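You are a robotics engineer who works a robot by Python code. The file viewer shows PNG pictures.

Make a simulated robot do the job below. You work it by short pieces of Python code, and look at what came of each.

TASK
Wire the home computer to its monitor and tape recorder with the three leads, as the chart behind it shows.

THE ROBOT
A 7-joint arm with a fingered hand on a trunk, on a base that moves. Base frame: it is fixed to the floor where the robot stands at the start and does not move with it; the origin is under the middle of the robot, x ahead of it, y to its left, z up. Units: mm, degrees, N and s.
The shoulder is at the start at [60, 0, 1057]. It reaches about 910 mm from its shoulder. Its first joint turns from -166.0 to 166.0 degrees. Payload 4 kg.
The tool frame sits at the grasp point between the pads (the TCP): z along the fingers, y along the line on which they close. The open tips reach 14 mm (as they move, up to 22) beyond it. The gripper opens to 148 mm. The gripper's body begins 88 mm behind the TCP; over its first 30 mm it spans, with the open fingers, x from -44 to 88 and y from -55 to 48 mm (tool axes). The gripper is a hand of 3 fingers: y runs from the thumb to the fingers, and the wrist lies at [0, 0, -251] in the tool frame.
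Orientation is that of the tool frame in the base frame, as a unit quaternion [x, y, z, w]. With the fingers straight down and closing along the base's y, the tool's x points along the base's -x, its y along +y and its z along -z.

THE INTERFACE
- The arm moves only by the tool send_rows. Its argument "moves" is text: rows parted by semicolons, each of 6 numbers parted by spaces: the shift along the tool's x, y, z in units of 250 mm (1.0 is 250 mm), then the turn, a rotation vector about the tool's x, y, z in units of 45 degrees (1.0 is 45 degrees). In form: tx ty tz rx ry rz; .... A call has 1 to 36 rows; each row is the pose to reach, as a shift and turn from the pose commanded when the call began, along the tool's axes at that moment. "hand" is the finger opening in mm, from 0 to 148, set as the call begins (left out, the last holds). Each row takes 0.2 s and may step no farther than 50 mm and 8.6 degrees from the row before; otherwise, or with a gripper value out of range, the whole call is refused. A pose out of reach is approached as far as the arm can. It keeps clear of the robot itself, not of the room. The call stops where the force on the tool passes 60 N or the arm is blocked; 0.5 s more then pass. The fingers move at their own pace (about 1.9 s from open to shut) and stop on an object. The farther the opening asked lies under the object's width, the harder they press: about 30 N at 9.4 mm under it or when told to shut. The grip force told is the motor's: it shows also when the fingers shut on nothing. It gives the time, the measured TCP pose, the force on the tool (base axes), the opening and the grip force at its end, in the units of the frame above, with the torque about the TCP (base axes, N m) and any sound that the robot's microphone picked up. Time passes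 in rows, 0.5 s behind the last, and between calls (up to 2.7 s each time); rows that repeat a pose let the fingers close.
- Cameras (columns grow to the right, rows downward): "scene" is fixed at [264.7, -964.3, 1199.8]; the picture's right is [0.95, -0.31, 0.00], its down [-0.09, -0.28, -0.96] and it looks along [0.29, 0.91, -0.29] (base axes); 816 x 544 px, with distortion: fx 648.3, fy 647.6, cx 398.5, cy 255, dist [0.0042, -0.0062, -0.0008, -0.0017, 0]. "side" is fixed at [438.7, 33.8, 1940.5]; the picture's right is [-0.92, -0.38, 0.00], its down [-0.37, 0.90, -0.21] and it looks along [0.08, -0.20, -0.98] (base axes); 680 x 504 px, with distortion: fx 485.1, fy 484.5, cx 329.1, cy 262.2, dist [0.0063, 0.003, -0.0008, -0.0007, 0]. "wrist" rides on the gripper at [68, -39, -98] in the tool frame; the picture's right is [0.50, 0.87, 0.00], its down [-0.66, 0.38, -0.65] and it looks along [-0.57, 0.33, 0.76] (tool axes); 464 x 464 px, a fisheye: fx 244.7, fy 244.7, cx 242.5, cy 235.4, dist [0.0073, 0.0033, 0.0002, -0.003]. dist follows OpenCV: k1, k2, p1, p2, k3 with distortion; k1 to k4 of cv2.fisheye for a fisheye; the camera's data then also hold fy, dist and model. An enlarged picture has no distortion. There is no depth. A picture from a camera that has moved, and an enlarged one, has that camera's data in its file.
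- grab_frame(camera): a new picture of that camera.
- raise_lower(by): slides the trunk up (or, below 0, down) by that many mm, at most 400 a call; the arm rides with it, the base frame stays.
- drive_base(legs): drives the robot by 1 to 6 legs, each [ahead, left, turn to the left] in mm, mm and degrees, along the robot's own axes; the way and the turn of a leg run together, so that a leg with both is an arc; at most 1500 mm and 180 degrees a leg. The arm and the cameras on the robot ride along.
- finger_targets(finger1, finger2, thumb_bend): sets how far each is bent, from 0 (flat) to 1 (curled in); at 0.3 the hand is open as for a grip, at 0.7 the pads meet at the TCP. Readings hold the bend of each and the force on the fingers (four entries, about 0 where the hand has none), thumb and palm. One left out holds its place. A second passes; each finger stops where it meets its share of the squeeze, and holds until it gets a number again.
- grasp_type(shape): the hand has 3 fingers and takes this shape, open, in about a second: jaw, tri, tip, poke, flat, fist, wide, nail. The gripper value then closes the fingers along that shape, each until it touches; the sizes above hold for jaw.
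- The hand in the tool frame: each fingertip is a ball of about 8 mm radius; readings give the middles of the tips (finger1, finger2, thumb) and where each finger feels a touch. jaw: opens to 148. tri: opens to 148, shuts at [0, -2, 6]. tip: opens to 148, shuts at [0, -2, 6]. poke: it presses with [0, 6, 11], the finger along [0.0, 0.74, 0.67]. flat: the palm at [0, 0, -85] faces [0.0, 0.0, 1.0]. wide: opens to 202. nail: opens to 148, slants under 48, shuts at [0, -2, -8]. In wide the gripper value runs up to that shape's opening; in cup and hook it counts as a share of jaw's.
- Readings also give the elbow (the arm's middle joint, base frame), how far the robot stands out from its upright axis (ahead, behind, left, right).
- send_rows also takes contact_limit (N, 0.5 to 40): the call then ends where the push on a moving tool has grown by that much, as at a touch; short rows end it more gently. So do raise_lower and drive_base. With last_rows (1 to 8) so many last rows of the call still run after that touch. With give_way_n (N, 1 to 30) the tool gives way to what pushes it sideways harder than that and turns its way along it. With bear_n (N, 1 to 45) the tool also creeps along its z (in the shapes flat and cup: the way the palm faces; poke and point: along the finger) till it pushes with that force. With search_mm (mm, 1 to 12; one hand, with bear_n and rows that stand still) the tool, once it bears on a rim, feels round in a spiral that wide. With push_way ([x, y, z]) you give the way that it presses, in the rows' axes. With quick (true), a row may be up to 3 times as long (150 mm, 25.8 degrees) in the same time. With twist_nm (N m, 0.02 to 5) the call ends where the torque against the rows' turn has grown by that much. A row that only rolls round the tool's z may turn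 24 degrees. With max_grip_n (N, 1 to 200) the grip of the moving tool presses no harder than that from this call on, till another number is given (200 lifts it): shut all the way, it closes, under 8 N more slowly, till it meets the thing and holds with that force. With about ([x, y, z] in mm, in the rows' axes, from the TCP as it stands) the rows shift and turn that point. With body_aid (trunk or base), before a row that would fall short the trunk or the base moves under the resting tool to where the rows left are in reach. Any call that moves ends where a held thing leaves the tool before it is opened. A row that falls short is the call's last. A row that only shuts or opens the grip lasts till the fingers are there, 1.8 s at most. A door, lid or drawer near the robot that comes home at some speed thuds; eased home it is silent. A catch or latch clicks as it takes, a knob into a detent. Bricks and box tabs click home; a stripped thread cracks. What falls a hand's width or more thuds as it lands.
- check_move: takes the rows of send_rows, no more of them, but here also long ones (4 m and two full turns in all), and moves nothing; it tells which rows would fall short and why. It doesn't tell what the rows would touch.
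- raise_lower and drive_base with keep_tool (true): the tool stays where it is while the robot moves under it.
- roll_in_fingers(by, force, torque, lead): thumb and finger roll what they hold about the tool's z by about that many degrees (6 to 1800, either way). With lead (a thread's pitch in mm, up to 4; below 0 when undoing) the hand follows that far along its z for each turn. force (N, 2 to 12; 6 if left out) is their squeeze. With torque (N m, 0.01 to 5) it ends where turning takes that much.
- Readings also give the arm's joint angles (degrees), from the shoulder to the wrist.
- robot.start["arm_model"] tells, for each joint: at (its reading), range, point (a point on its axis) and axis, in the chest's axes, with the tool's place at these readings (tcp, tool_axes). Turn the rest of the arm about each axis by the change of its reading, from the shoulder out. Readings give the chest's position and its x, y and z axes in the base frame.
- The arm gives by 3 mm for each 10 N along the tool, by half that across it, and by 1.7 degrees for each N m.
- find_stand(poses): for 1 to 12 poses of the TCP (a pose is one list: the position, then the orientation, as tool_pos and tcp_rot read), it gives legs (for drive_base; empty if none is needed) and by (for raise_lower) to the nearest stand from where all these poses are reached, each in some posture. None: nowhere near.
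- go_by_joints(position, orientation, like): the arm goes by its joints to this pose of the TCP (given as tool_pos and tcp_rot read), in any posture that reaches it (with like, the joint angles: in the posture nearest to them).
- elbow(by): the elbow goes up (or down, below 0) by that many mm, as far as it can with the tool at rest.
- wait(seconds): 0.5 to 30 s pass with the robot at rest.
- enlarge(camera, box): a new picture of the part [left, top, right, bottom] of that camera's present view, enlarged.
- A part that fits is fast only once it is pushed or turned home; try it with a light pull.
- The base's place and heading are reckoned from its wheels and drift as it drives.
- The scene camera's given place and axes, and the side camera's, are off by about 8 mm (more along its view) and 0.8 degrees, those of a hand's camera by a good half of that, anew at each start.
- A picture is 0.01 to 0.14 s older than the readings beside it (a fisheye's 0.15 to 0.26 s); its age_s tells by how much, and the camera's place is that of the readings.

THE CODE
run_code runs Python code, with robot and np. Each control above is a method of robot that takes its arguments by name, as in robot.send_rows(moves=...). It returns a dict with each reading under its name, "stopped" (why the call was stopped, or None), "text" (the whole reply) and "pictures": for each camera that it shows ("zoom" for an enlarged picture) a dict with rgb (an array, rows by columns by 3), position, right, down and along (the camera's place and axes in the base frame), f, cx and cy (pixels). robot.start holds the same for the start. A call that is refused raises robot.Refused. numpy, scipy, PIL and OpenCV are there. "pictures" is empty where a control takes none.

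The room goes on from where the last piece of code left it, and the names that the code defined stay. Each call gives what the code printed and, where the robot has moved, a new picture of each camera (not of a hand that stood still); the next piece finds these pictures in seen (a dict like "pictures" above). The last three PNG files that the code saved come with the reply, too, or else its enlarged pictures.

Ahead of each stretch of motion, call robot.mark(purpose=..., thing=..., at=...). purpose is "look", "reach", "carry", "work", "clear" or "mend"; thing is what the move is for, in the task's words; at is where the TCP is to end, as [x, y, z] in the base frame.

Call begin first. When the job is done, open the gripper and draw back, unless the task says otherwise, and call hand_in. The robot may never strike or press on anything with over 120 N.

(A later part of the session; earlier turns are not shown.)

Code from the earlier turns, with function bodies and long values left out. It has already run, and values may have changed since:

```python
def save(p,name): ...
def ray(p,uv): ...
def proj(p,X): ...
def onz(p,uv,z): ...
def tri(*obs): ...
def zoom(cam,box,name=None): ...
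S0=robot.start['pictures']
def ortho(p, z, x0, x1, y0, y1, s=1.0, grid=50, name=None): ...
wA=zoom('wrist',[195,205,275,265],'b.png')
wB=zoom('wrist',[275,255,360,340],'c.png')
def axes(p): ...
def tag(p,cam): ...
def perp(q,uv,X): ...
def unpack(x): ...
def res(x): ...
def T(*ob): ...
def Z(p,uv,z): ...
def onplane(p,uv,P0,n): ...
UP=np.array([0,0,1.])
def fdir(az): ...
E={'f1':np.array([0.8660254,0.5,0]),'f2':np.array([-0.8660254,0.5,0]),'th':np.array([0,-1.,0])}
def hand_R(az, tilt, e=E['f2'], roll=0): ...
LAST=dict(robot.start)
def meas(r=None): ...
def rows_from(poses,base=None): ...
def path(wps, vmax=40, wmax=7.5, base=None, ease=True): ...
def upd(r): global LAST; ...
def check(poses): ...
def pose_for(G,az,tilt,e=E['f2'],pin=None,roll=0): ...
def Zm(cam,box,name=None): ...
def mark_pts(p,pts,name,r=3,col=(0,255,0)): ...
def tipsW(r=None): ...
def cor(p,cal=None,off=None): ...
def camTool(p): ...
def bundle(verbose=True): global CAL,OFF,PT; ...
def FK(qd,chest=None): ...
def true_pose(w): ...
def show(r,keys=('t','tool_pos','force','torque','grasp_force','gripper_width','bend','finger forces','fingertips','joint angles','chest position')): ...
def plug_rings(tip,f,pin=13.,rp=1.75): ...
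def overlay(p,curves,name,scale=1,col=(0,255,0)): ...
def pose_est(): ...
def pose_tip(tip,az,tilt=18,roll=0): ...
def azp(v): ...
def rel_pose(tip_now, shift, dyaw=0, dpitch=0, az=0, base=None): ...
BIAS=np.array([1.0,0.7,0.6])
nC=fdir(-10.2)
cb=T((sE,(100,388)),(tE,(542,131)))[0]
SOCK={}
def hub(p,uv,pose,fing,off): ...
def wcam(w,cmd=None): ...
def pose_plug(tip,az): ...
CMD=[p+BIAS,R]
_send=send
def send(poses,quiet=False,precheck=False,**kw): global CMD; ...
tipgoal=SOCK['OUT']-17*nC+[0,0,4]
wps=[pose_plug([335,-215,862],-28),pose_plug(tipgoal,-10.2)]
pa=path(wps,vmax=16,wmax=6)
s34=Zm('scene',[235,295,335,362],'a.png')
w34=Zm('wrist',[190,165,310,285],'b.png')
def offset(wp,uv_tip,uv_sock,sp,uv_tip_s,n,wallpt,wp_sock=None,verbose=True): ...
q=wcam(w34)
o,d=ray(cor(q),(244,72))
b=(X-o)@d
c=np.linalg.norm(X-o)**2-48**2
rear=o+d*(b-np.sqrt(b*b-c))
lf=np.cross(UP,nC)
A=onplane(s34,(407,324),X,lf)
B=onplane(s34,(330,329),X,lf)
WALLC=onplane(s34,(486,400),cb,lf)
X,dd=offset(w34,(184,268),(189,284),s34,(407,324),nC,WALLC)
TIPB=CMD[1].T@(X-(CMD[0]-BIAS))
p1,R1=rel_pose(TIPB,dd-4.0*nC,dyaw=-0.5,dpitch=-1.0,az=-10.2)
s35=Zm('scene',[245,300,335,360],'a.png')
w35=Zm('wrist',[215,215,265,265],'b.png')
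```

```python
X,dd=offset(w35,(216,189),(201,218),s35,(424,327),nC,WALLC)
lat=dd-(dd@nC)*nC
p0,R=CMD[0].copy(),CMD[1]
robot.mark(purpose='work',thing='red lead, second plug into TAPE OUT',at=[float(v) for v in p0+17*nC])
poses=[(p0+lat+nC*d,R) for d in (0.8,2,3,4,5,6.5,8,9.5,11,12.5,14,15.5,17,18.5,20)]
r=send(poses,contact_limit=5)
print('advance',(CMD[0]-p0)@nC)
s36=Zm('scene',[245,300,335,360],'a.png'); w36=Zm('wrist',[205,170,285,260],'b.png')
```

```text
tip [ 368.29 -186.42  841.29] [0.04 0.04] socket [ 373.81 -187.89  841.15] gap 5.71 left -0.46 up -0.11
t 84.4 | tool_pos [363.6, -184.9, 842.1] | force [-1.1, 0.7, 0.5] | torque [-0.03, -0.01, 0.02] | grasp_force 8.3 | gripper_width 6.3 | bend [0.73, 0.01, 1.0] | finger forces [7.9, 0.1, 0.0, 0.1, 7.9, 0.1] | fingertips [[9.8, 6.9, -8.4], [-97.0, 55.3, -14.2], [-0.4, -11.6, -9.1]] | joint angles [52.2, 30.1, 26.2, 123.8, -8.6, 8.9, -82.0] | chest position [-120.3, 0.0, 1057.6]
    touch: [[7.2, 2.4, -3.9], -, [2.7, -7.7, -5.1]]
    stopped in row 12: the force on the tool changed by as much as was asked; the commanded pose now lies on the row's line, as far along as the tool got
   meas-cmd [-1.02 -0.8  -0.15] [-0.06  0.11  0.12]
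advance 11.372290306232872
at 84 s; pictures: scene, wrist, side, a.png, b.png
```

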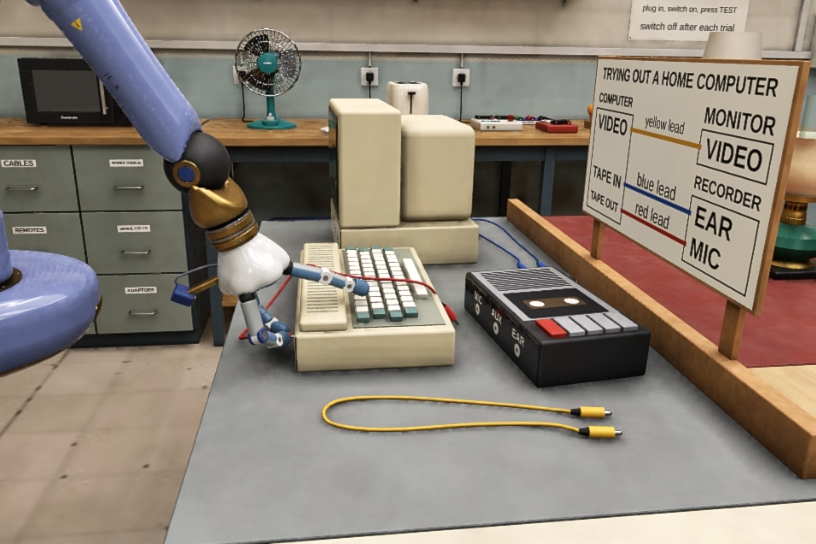

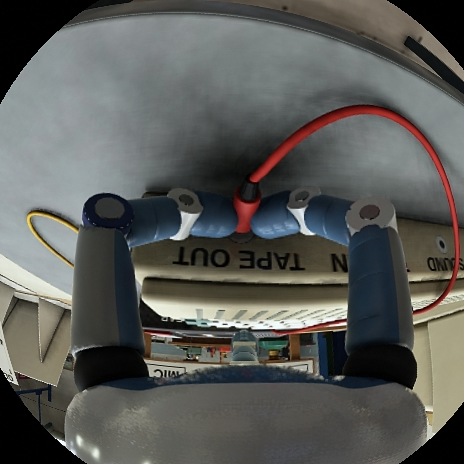

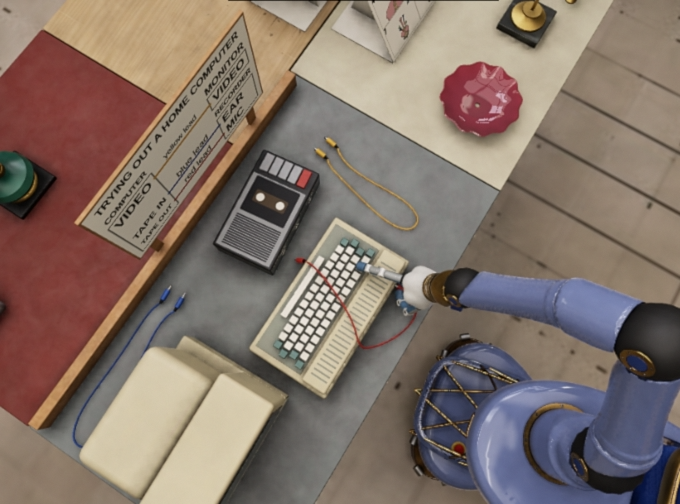

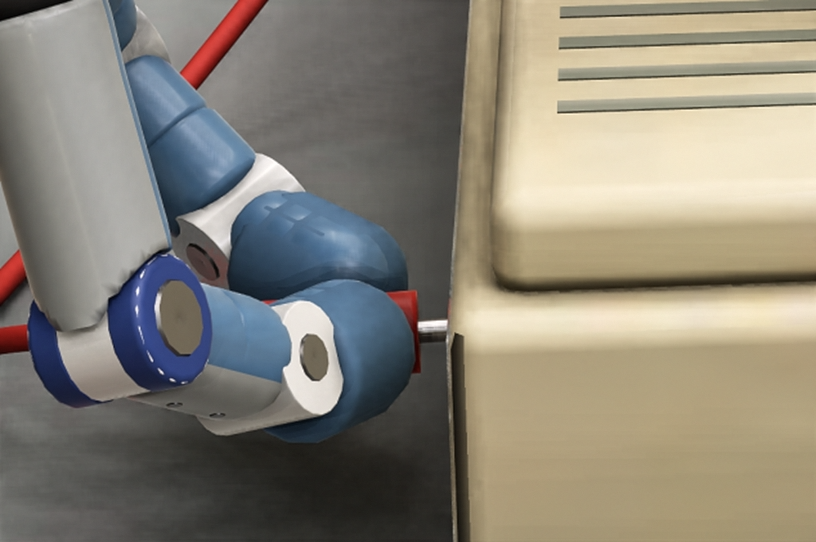

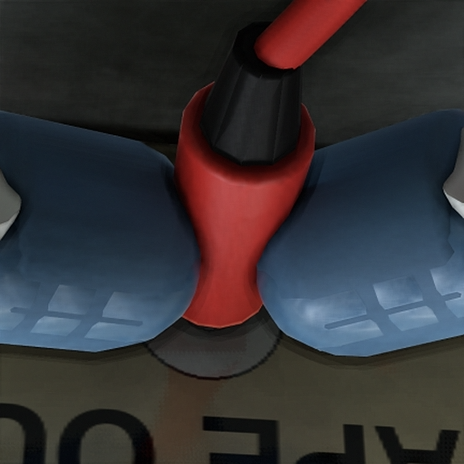

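```python
p0,R=CMD[0].copy(),CMD[1]
poses=[(p0+nC*d,R) for d in (1,2,3,4,5,6,7,8,8,8)]
r=send(poses,contact_limit=10)
print('advance',(CMD[0]-p0)@nC)
s37=Zm('scene',[245,300,335,360],'a.png'); w37=Zm('wrist',[205,170,285,260],'b.png')
```

```text
t 86.6 | tool_pos [368.8, -185.7, 843.2] | force [-8.9, 1.7, 0.5] | torque [0.0, 0.0, -0.03] | grasp_force 9.0 | gripper_width 6.6 | bend [0.73, 0.01, 0.98] | finger forces [9.6, 0.1, 0.1, 0.0, 9.2, 0.0] | fingertips [[11.4, 5.8, -8.6], [-97.0, 55.3, -14.2], [0.0, -12.4, -8.6]] | joint angles [51.1, 30.7, 25.6, 122.4, -8.7, 9.8, -81.5] | chest position [-121.7, -0.9, 1058.3]
    mean force: [-9.81, 2.27, 1.03]
    touch: [[8.7, -0.7, -6.0], -, [4.3, -9.1, -3.6]]
   meas-cmd [-3.69 -0.19  0.95] [0.02 0.33 0.02]
advance 7.99999999999999
at 87 s; pictures: scene, wrist, side, a.png, b.png
```

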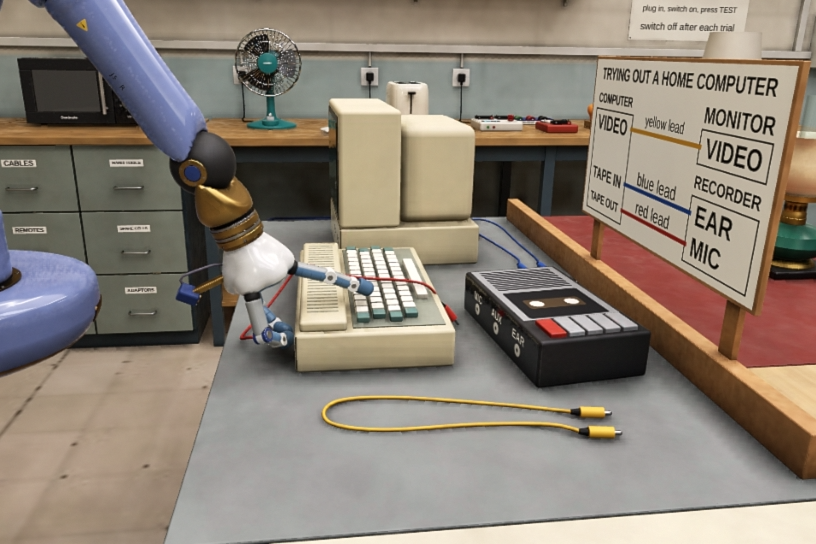

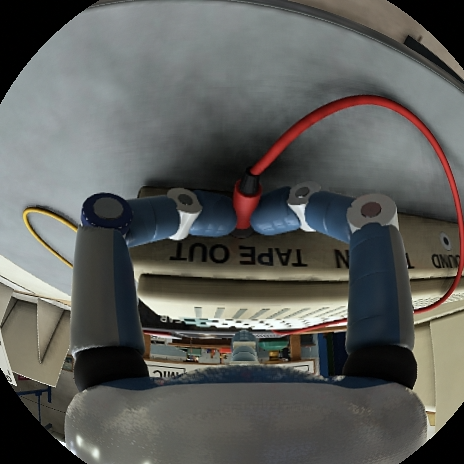

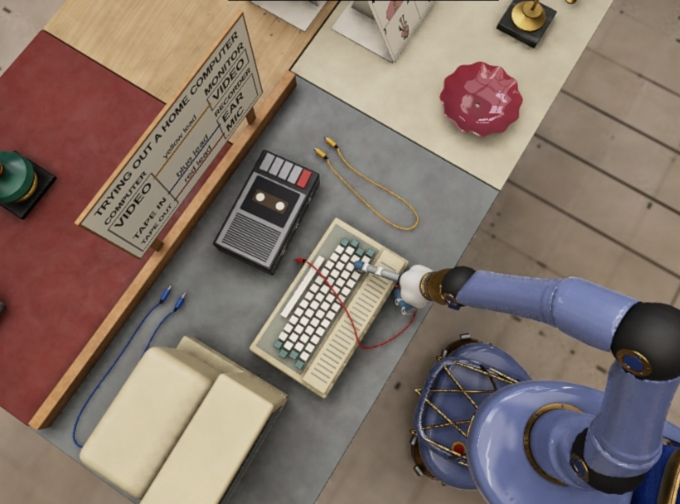

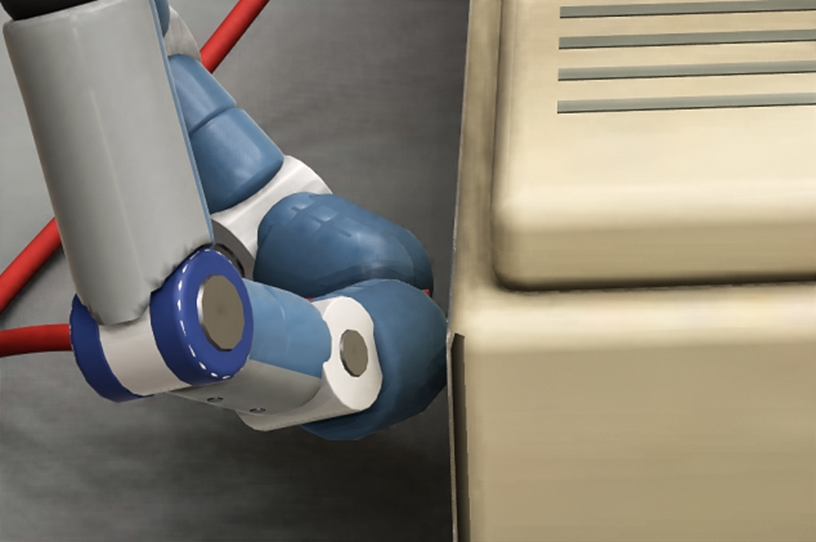

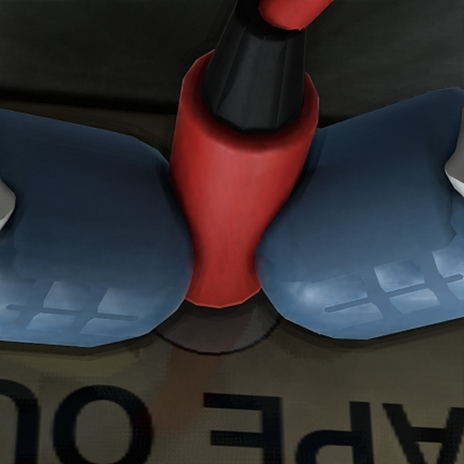

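```python
robot.mark(purpose='mend',thing='red lead, second plug into TAPE OUT',at=[348,-182,856])
p0,R=CMD[0].copy(),CMD[1]
r=send([(p0-nC*1.5,R),(p0-nC*2.8,R)])
r=upd(robot.finger_targets(finger1=0.62,thumb_bend=0.62)); show(r)
s38=Zm('scene',[245,300,335,360],'a.png'); w38=Zm('wrist',[185,150,305,270],'b.png')
```

```text
t 87.3 | tool_pos [368.1, -185.4, 842.9] | force [-3.6, 0.2, 0.8] | torque [0.02, 0.0, -0.05] | grasp_force 8.3 | gripper_width 6.6 | bend [0.73, 0.01, 0.98] | finger forces [8.7, 0.0, 0.0, 0.1, 8.9, 0.1] | fingertips [[10.1, 5.7, -7.6], [-97.0, 55.3, -14.2], [0.0, -12.4, -8.6]] | joint angles [51.4, 30.5, 25.9, 122.8, -8.7, 9.4, -81.6] | chest position [-120.2, 1.7, 1057.6]
    touch: [[9.6, 1.3, -4.3], -, [4.1, -9.6, -4.1]]
   meas-cmd [-1.64 -0.38  0.65] [-0.03  0.22  0.13]
t 88.5 | tool_pos [369.9, -184.1, 842.9] | force [0.2, 0.4, 0.4] | torque [-0.03, -0.02, 0.03] | grasp_force 0.0 | gripper_width 25.2 | bend [0.7, 0.01, 0.58] | finger forces [0.0, 0.1, 0.1, 0.0, 0.0, 0.0] | fingertips [[13.0, 7.9, -3.8], [-97.0, 55.3, -14.2], [0.8, -28.5, 4.9]] | joint angles [51.4, 30.6, 25.8, 122.7, -8.7, 9.4, -81.6] | chest position [-120.1, 1.7, 1057.6]
    mean force: [-0.46, 0.28, 0.52]
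at 88 s; pictures: scene, wrist, side, a.png, b.png
```

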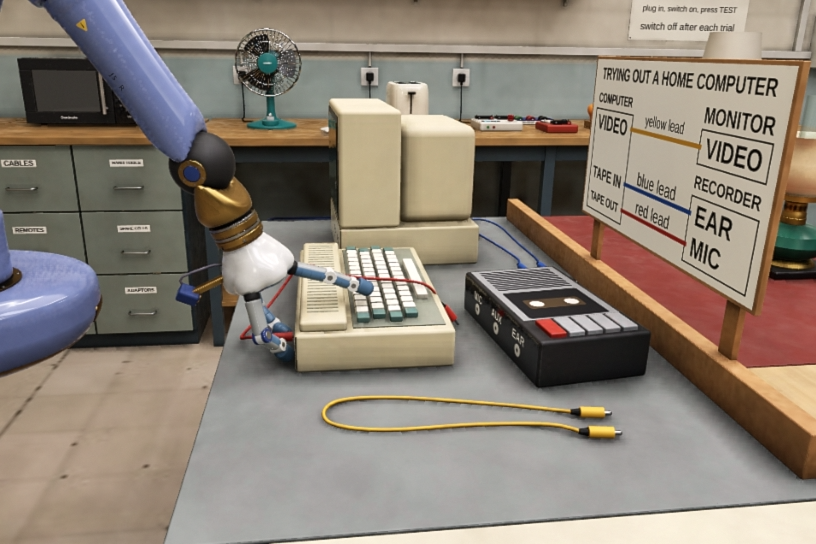

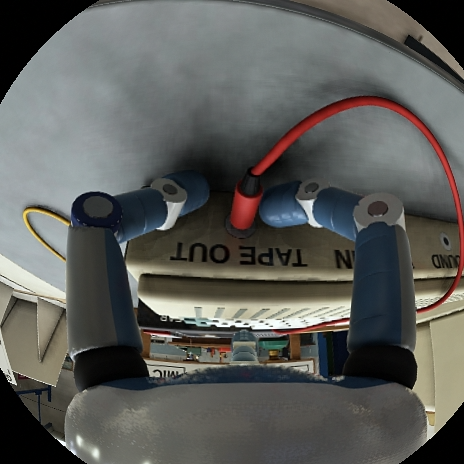

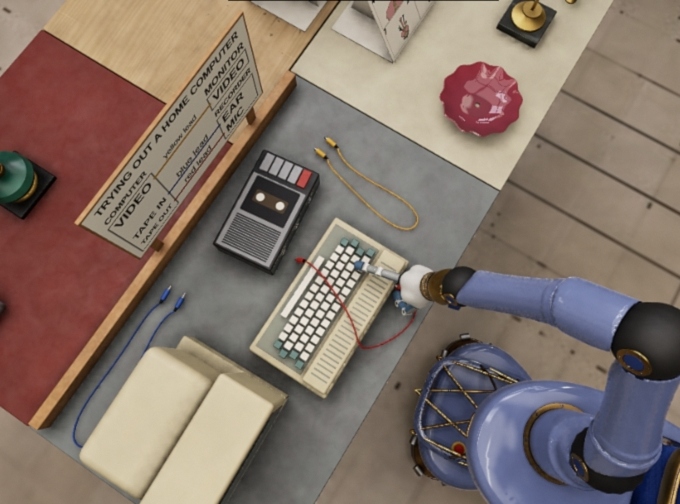

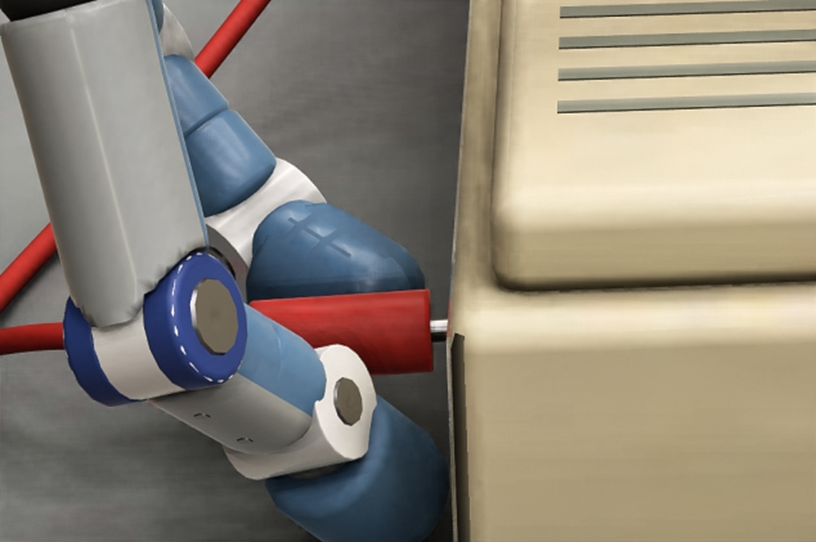

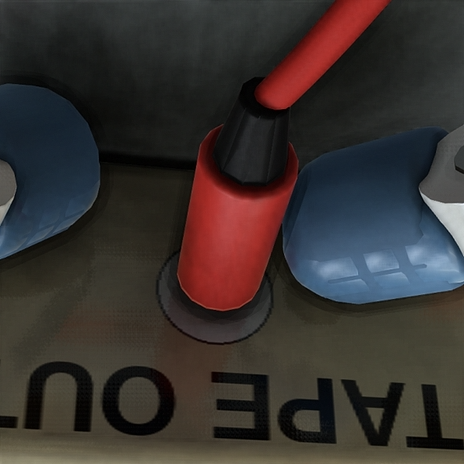

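```python
r=upd(robot.finger_targets(finger1=0.62,thumb_bend=0.62)); show(r)
q=wcam(w38)
face=onplane(s38,(431,331),X,lf); print('face',face,'gap',(WALLC-face)@nC)
o,d=ray(cor(q),(263,95)); rear=o+d*((face-38*nC-o)@nC)/(d@nC); print('rear',rear,azp(face-rear))
# tips' middle, when shut, 5 mm behind the shoulder and 1.5 mm above the axis
PSH=-5.3*E['f2']+np.array([0,0,6.])
G=rear+5.0*nC+[0,0,1.5]
p,R=pose_for(G,-10.2,21,pin=PSH); print(p+BIAS-CMD[0])
p0,R0=CMD
r=send(path([(p0-5*nC+UP*5,R0),(p+BIAS,R)],vmax=7,wmax=3))
s39=Zm('scene',[245,300,335,360]); w39=Zm('wrist',[185,130,305,250])
tw=CMD[0]-BIAS+np.array(LAST['fingertips'])@CMD[1].T
overlay(s39,[[t] for t in tw]+[[G]],'a.png'); overlay(wcam(w39),[[t] for t in tw]+[[G]],'b.png')
```

```text
t 89.8 | tool_pos [369.9, -184.3, 842.9] | force [0.0, 0.0, -0.2] | torque [0.0, -0.01, -0.02] | grasp_force 0.0 | gripper_width 19.7 | bend [0.66, 0.01, 0.63] | finger forces [0.1, 0.1, 0.1, 0.1, 0.0, 0.0] | fingertips [[15.5, 8.0, 2.4], [-97.0, 55.3, -14.2], [-0.1, -22.8, 6.2]] | joint angles [51.4, 30.5, 25.8, 122.7, -8.7, 9.4, -81.6] | chest position [-120.1, 1.7, 1057.6]
    mean force: [-0.38, 0.84, -0.04]
face [ 369.27 -186.6   840.67] gap 4.7298262243491775
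rear [ 331.53 -181.76  841.21] (np.float64(-7.3), np.float64(-0.81))
[-29.53   2.57   8.56]
t 91.6 | tool_pos [338.6, -183.4, 851.1] | force [0.1, -0.3, 0.2] | torque [-0.01, -0.04, 0.02] | grasp_force 0.1 | gripper_width 24.1 | bend [0.62, 0.01, 0.63] | finger forces [0.0, 0.1, 0.1, 0.0, 0.0, 0.0] | fingertips [[20.0, 10.9, 5.9], [-97.0, 55.3, -14.2], [-0.1, -22.8, 6.2]] | joint angles [45.0, 24.5, 18.6, 128.0, -6.0, 8.9, -73.1] | chest position [-120.1, 1.8, 1057.6]
   meas-cmd [-1.6  -0.95  0.29] [ 0.15  0.13 -0.11]
at 92 s; pictures: scene, wrist, side, a.png, b.png
```

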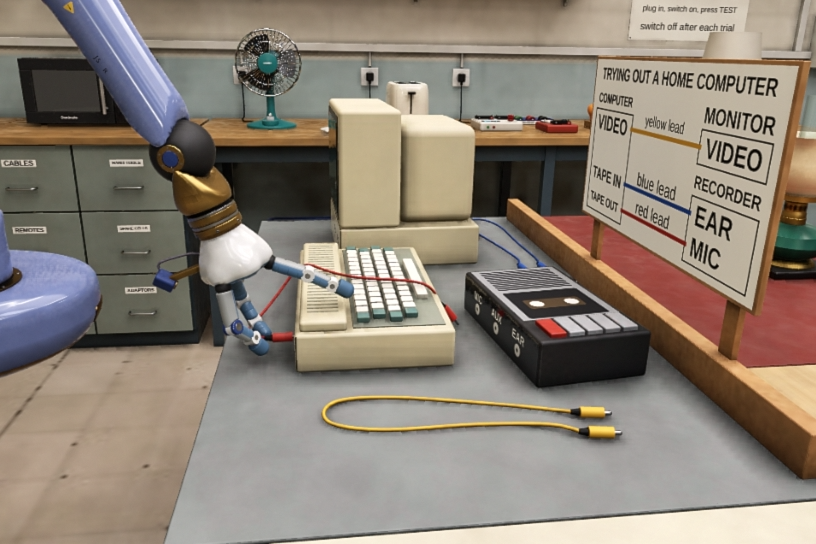

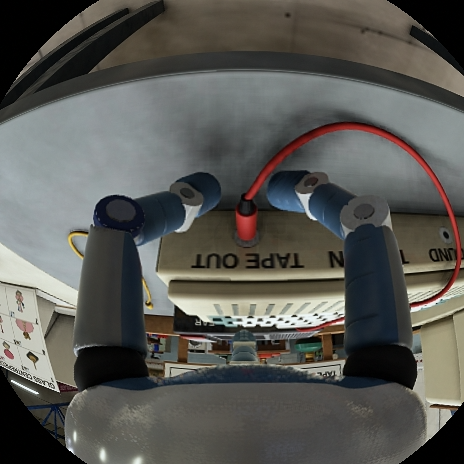

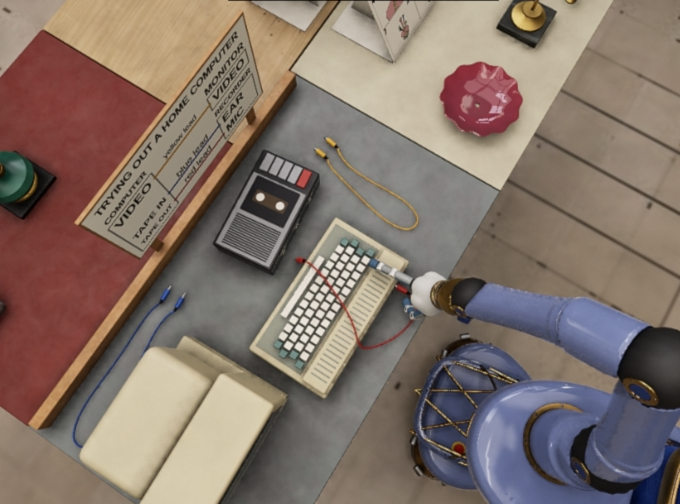

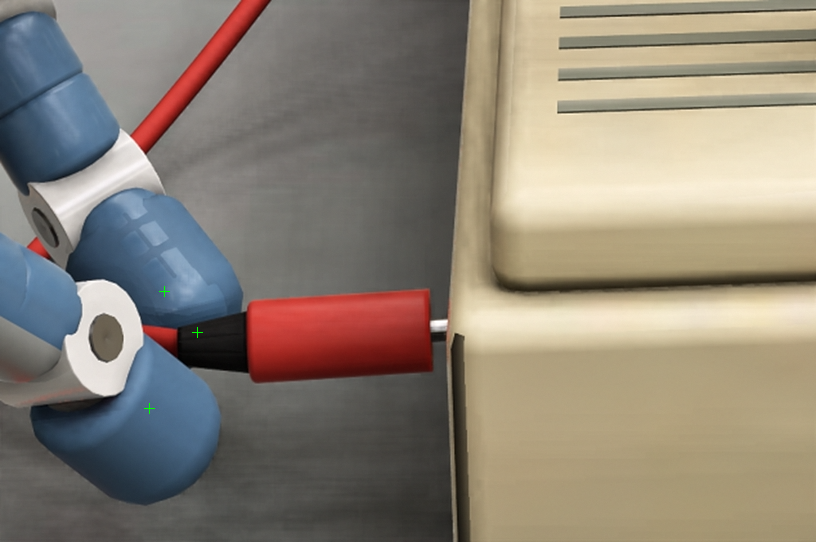

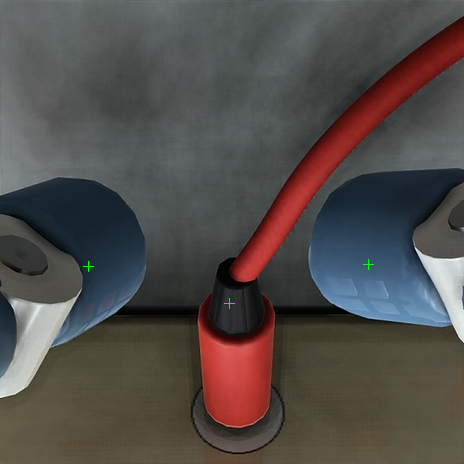

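```python
robot.mark(purpose='work',thing='red lead, second plug into TAPE OUT',at=[346,-183,853])
p0,R=CMD[0].copy(),CMD[1]
r=send([(p0+1.3*lf+1.5*UP+0.5*nC,R)],max_grip_n=18,quiet=True)
r=upd(robot.finger_targets(finger1=0.70,thumb_bend=0.71)); show(r)
s40=Zm('scene',[245,300,335,360],'a.png'); w40=Zm('wrist',[185,150,305,270],'b.png')
```

```text
t 93.5 | tool_pos [338.5, -184.2, 850.5] | force [-4.3, -1.3, -0.5] | torque [0.01, -0.04, -0.01] | grasp_force 8.8 | gripper_width 3.1 | bend [0.66, 0.01, 0.7] | finger forces [6.8, 0.0, 0.0, 0.0, 9.7, 0.0] | fingertips [[11.0, 8.4, 8.2], [-97.0, 55.3, -14.2], [-0.5, -6.4, 6.2]] | joint angles [44.6, 24.5, 18.4, 128.0, -6.0, 9.1, -72.9] | chest position [-120.5, 1.6, 1057.6]
    mean force: [-1.72, -0.39, -0.08]
    touch: [[7.5, 3.9, 6.9], -, [1.4, -1.3, 6.0]]
at 94 s; pictures: scene, wrist, side, a.png, b.png
```

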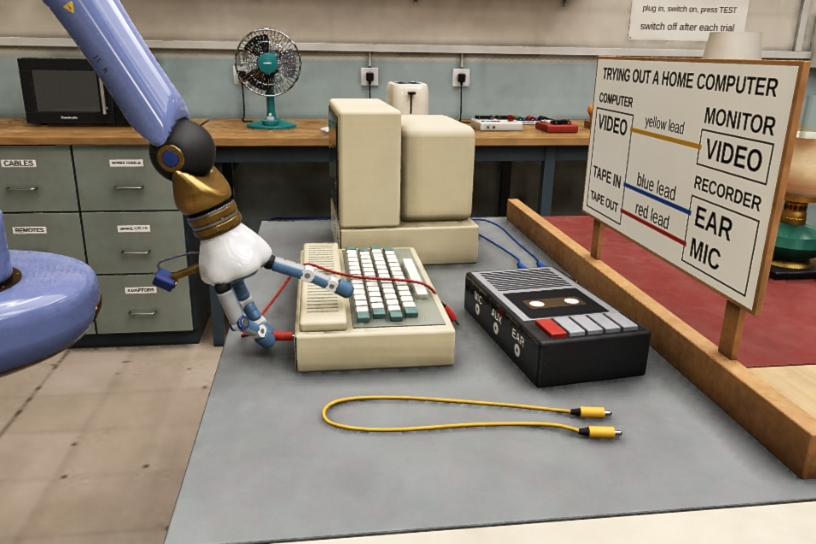

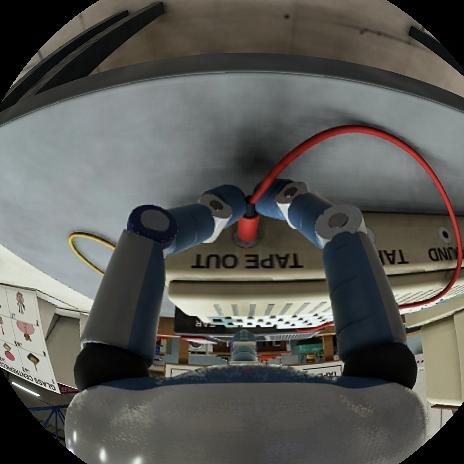

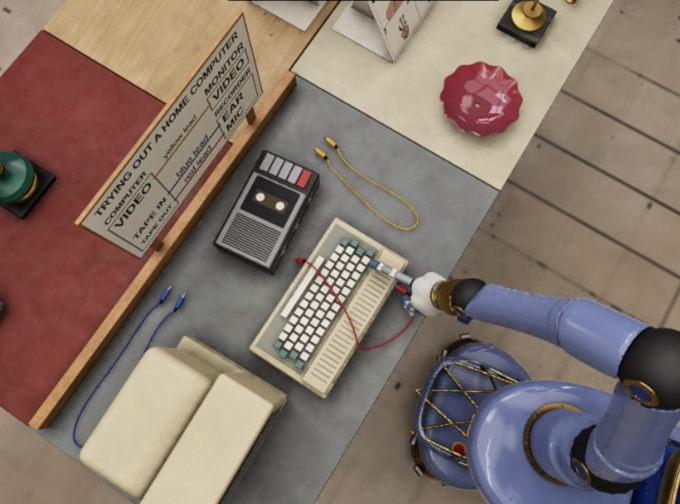

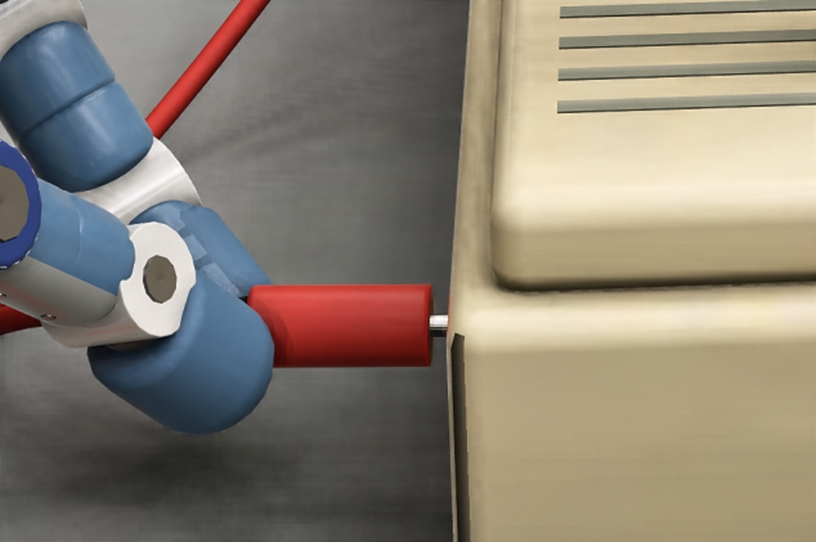

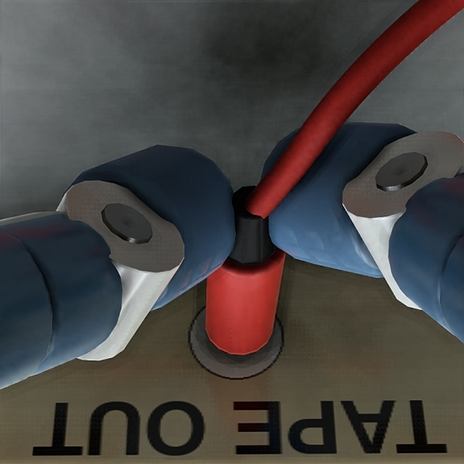

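```python
p0,R=CMD[0].copy(),CMD[1]
lat=-0.8*lf-0.6*UP
poses=[(p0+lat+nC*d,R) for d in (1,2,3,4,5,6,7,8,9,9,9)]
r=send(poses,contact_limit=14)
print('advance',(CMD[0]-p0)@nC)
s41=Zm('scene',[245,300,335,360],'a.png'); w41=Zm('wrist',[185,150,305,270],'b.png')
```

```text
t 95.9 | tool_pos [344.5, -184.1, 851.7] | force [-9.2, -0.3, 0.6] | torque [-0.01, 0.1, -0.01] | grasp_force 9.7 | gripper_width 3.1 | bend [0.67, 0.01, 0.7] | finger forces [7.6, 0.0, 0.0, 0.0, 12.0, 0.0] | fingertips [[10.7, 6.8, 8.3], [-97.0, 55.3, -14.2], [-0.6, -8.4, 5.5]] | joint angles [43.4, 25.3, 17.7, 126.2, -6.2, 10.1, -72.2] | chest position [-120.8, 0.7, 1057.9]
    mean force: [-8.55, -0.45, -0.03]
    touch: [[6.8, 2.7, 7.6], -, [0.3, -3.1, 6.7]]
    heard: snap
   meas-cmd [-5.14 -0.46 -0.01] [ 0.25  0.35 -0.21]
advance 9.00000000000001
at 96 s; pictures: scene, wrist, side, a.png, b.png
```

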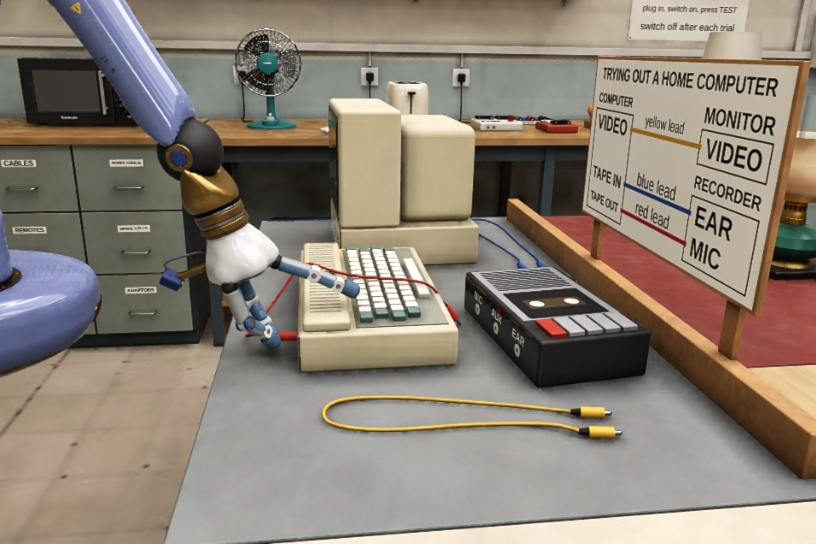

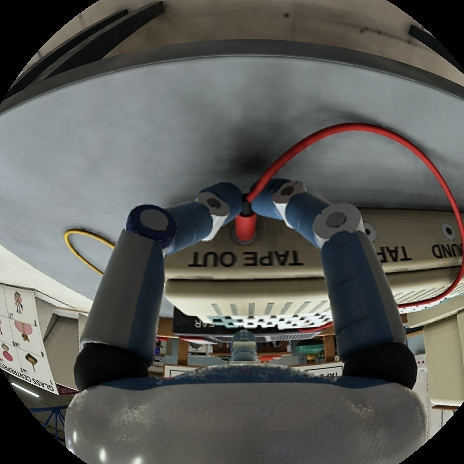

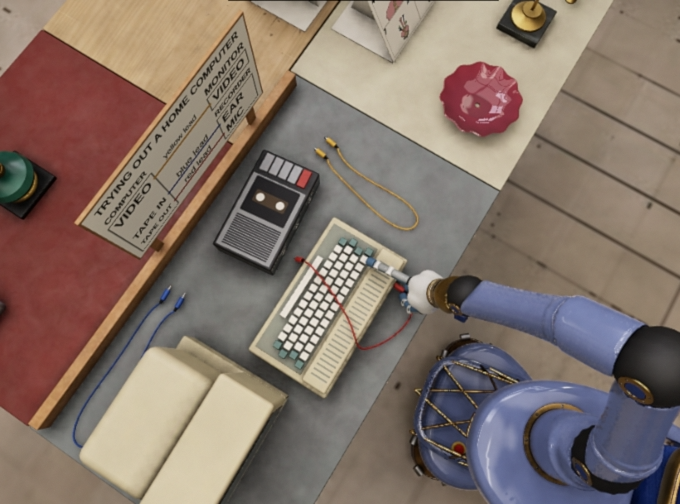

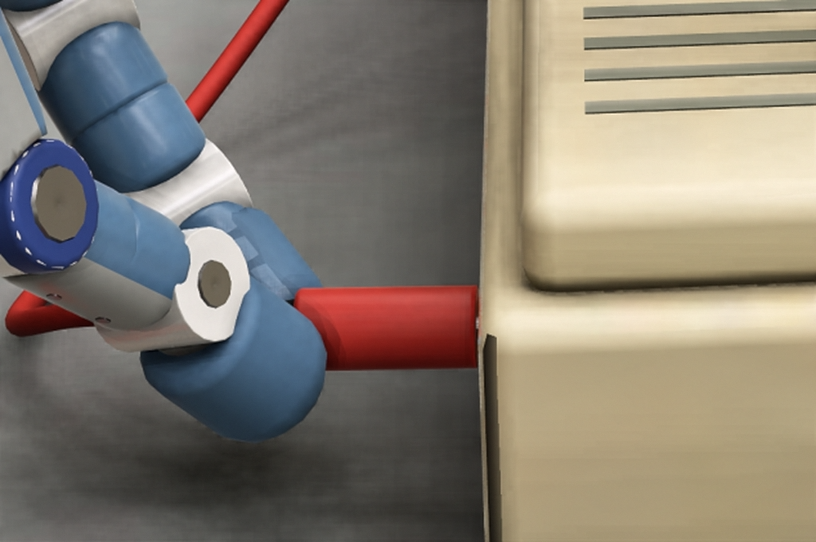

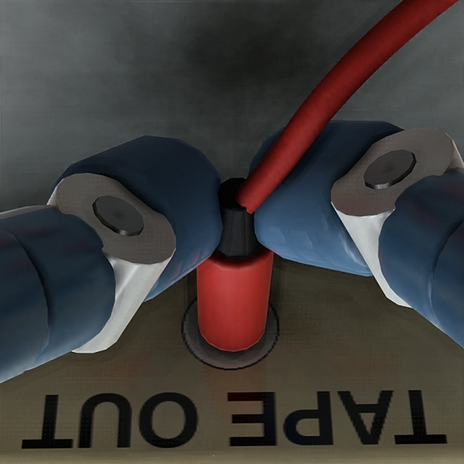

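```python
p0,R=CMD[0].copy(),CMD[1]
poses=[(p0-nC*d,R) for d in (1.5,3,4.5,5.5,6.3,6.3,6.3,6.3)]
r=send(poses)
s42=Zm('scene',[245,300,335,360],'a.png')
```

```text
t 97.6 | tool_pos [343.8, -185.1, 853.0] | force [3.3, -2.7, -0.2] | torque [-0.06, -0.01, 0.0] | grasp_force 7.8 | gripper_width 2.9 | bend [0.67, 0.01, 0.7] | finger forces [7.5, 0.1, 0.0, 0.0, 8.9, 0.1] | fingertips [[8.3, 9.3, 8.1], [-97.0, 55.3, -14.2], [-0.1, -5.7, 6.2]] | joint angles [44.4, 24.8, 18.3, 127.2, -6.1, 9.3, -72.7] | chest position [-120.0, 0.7, 1058.6]
    mean force: [2.64, -2.71, -0.28]
    touch: [[5.4, 5.2, 7.3], -, [1.7, -1.1, 5.7]]
   meas-cmd [ 0.36 -2.58  1.29] [ 0.15  0.13 -0.11]
at 98 s; pictures: scene, wrist, side, a.png
```

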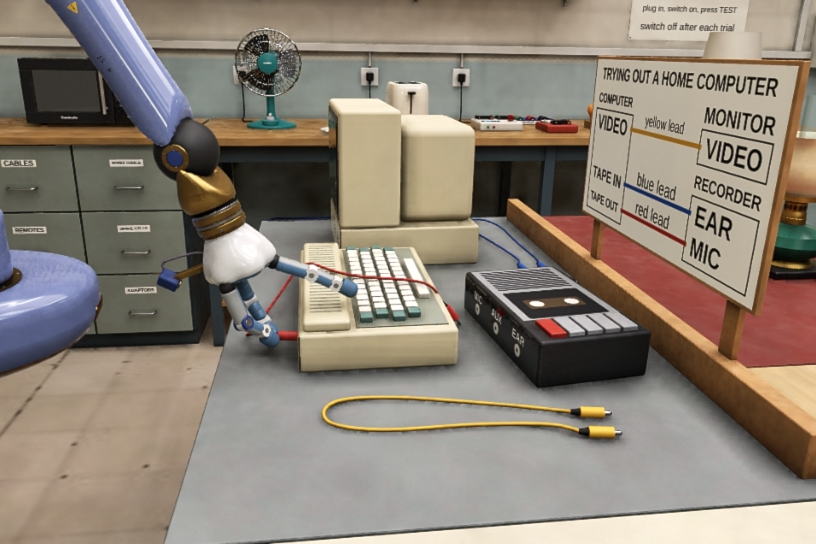

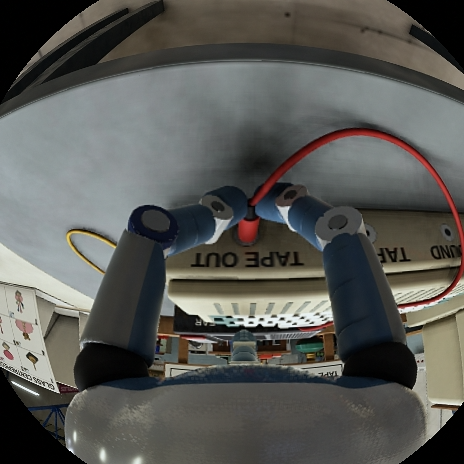

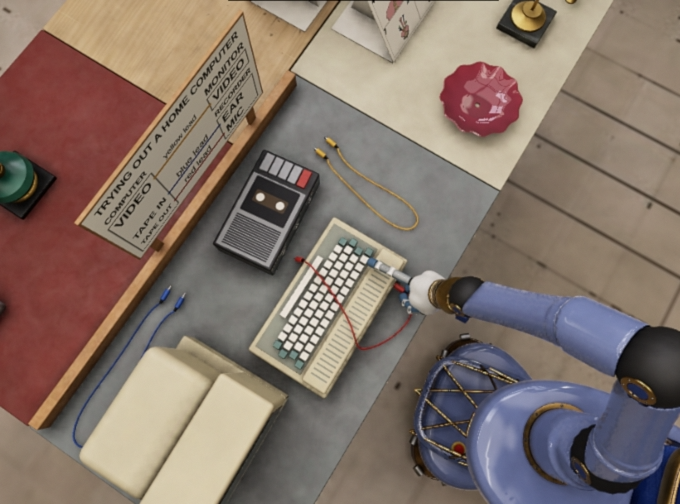

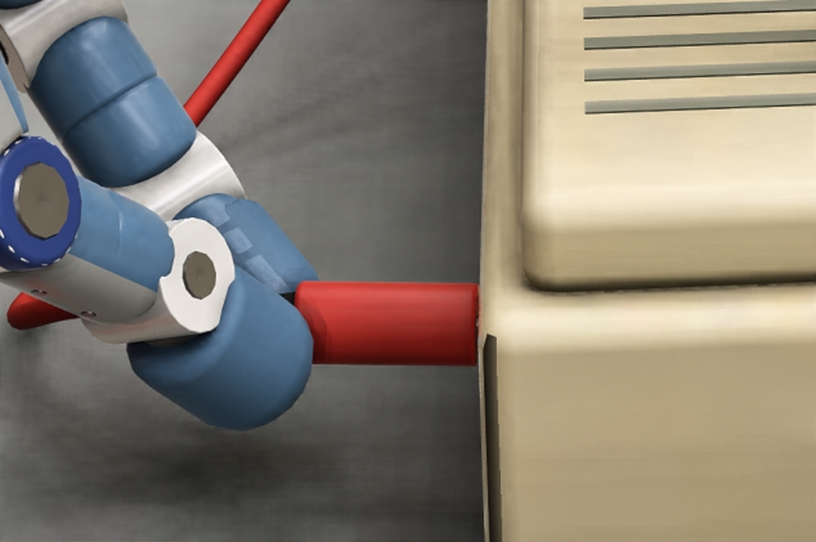

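```python
robot.mark(purpose='clear',thing='red lead, second plug',at=[345,-185,935])
r=upd(robot.finger_targets(finger1=0.62,thumb_bend=0.62)); show(r)
ft=np.array(r['fingertips'])
if np.linalg.norm(ft[0]-ft[2])>27 and max(r['finger forces'])<0.8:
    p0,R=CMD[0].copy(),CMD[1]
    r=send(path([(p0+UP*30,R),(p0+UP*85+15*nC,R)],vmax=25))
s43=Zm('scene',[405,270,495,340],'a.png'); t43=Zm('side',[270,225,345,295],'b.png')
```

```text
t 98.7 | tool_pos [343.1, -184.1, 853.1] | force [-0.6, 0.2, 0.4] | torque [0.01, 0.02, -0.01] | grasp_force 0.0 | gripper_width 23.7 | bend [0.62, 0.01, 0.62] | finger forces [0.1, 0.0, 0.1, 0.0, 0.0, 0.0] | fingertips [[19.0, 10.7, 6.0], [-97.0, 55.3, -14.2], [0.0, -21.5, 6.6]] | joint angles [44.5, 24.7, 18.4, 127.3, -6.1, 9.4, -72.7] | chest position [-120.3, 1.0, 1058.6]
    mean force: [0.44, -0.88, -0.32]
t 100.4 | tool_pos [355.9, -186.9, 937.1] | force [-0.2, -0.3, -0.4] | torque [0.03, 0.01, 0.0] | grasp_force 0.0 | gripper_width 24.4 | bend [0.62, 0.01, 0.62] | finger forces [0.0, 0.0, 0.0, 0.1, 0.0, 0.0] | fingertips [[20.4, 12.5, 6.5], [-97.0, 55.3, -14.2], [0.0, -21.5, 6.6]] | joint angles [50.2, 15.4, 25.3, 121.2, -1.6, 24.7, -75.1] | chest position [-120.3, 1.0, 1058.6]
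   meas-cmd [-2.3  -1.72  0.39] [ 0.15  0.13 -0.11]
at 100 s; pictures: scene, wrist, side, a.png, b.png
```

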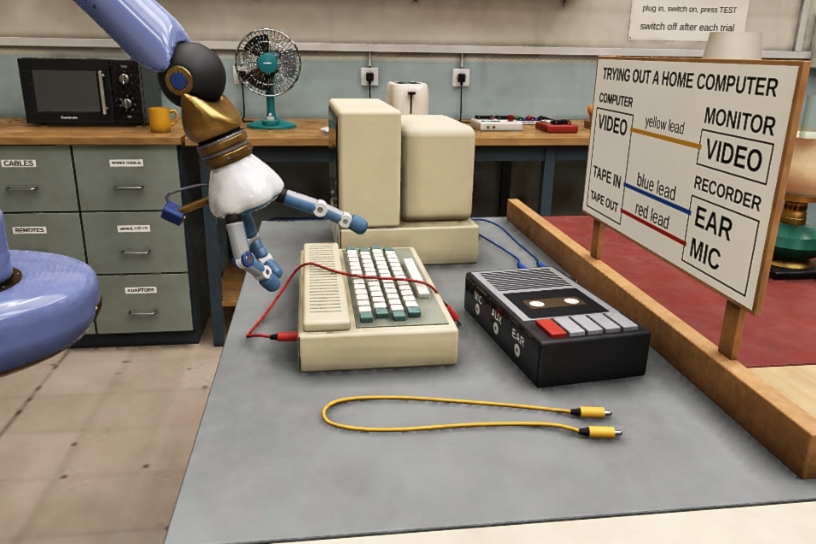

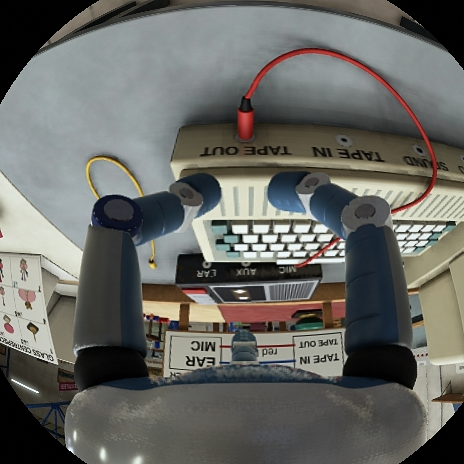

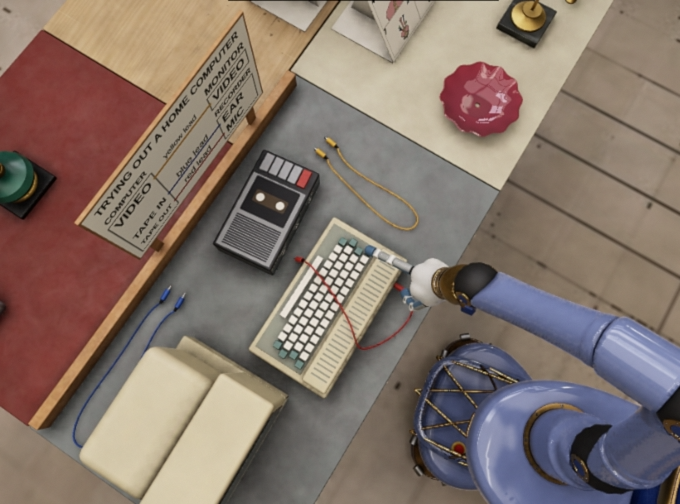

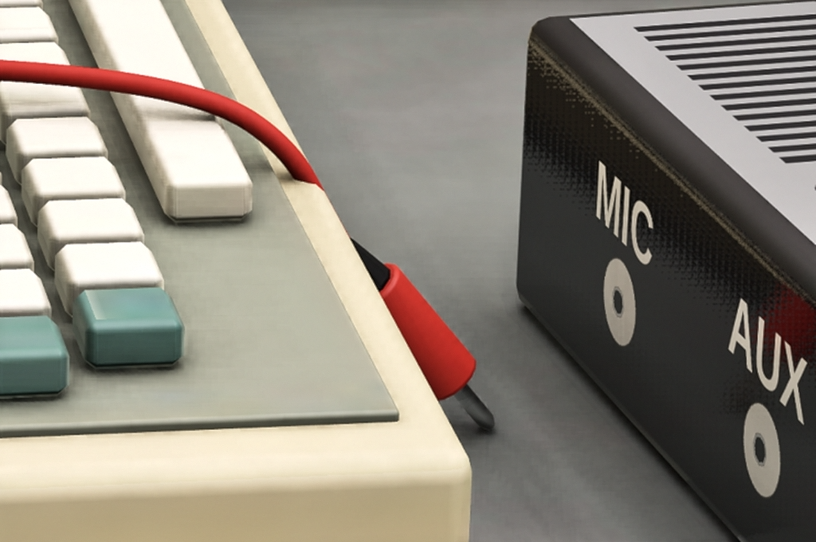

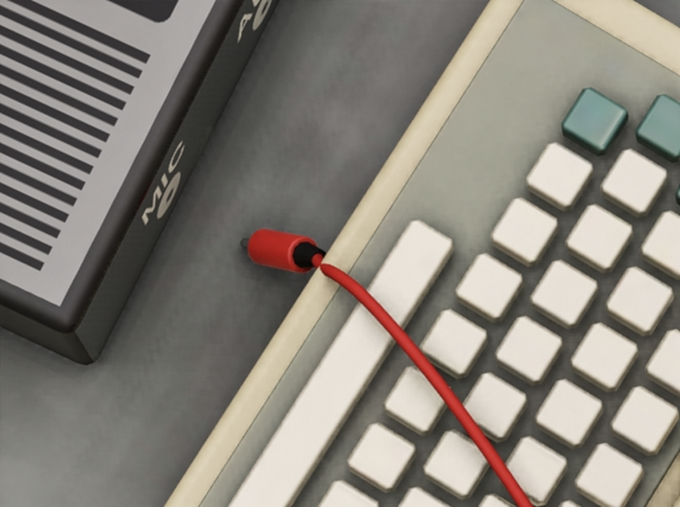

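```python
tR,e=T((s43,(488,427)),(t43,(243,242))); print('tip',tR,e)
# fit the plug's axis: side view gives the relief's end, scene view the body's rear rim
o,d=ray(cor(t43),(320,255)); b=(tR-o)@d; c=np.linalg.norm(tR-o)**2-50**2; rR=o+d*(b-np.sqrt(b*b-c)); print('rear',rR,azp(tR-rR))
def plug_rings(tip,f,pin=14.,rp=1.75,body=27.,rel=10.):
    f=np.array(f,float);f/=np.linalg.norm(f); a=np.cross(f,UP);a/=np.linalg.norm(a);b=np.cross(a,f)
    th=np.linspace(0,2*np.pi,25); C=np.outer(np.cos(th),a)+np.outer(np.sin(th),b)
    return [np.array(tip)-f*s+r*C for s,r in [(1.2,rp),(pin,6),(pin+body,6),(pin+body+rel,2.9)]]
overlay(s43,plug_rings(tR,tR-rR),'a.png'); overlay(t43,plug_rings(tR,tR-rR),'b.png')
print('deck edge',[Z(t43,uv,868) for uv in [(490,0),(322,258),(166,505)]])
print('rec',[Z(t43,uv,820) for uv in [(92,363)]],T((s43,(619,302)),(t43,(168,196))))
# ring of the robot's trunk: lowest and foremost edge from the start picture
for uv in [(183,300),(150,345),(60,378),(0,388),(120,250)]: print(uv,onplane(S0['scene'],uv,[0,0,0],[0,1,0]),onplane(S0['scene'],uv,[0,-130,0],[0,1,0]))
```

```text
tip [ 616.6 -164.8  819.1] [0.3 0.3]
rear [ 586.21 -162.98  858.76] (np.float64(-3.43), np.float64(-52.48))
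deck edge [array([ 567. , -258.8,  868. ]), array([ 584. , -160.6,  868. ]), array([598.3, -70.1, 868. ])]
rec [array([ 646.5, -108.8,  820. ])] (array([ 641.6, -165.5,  842.2]), array([0.1, 0.1]))
(183, 300) [232.44   0.   834.09] [ 236.51 -130.    883.85]
(150, 345) [179.58   0.   766.07] [ 190.77 -130.    824.99]
(60, 378) [ 51.82   0.   728.59] [  80.21 -130.    792.56]
(0, 388) [-26.83   0.   723.81] [  12.16 -130.    788.43]
(120, 250) [153.51   0.   919.12] [ 168.21 -130.    957.43]
at 100 s; pictures: a.png, b.png
```

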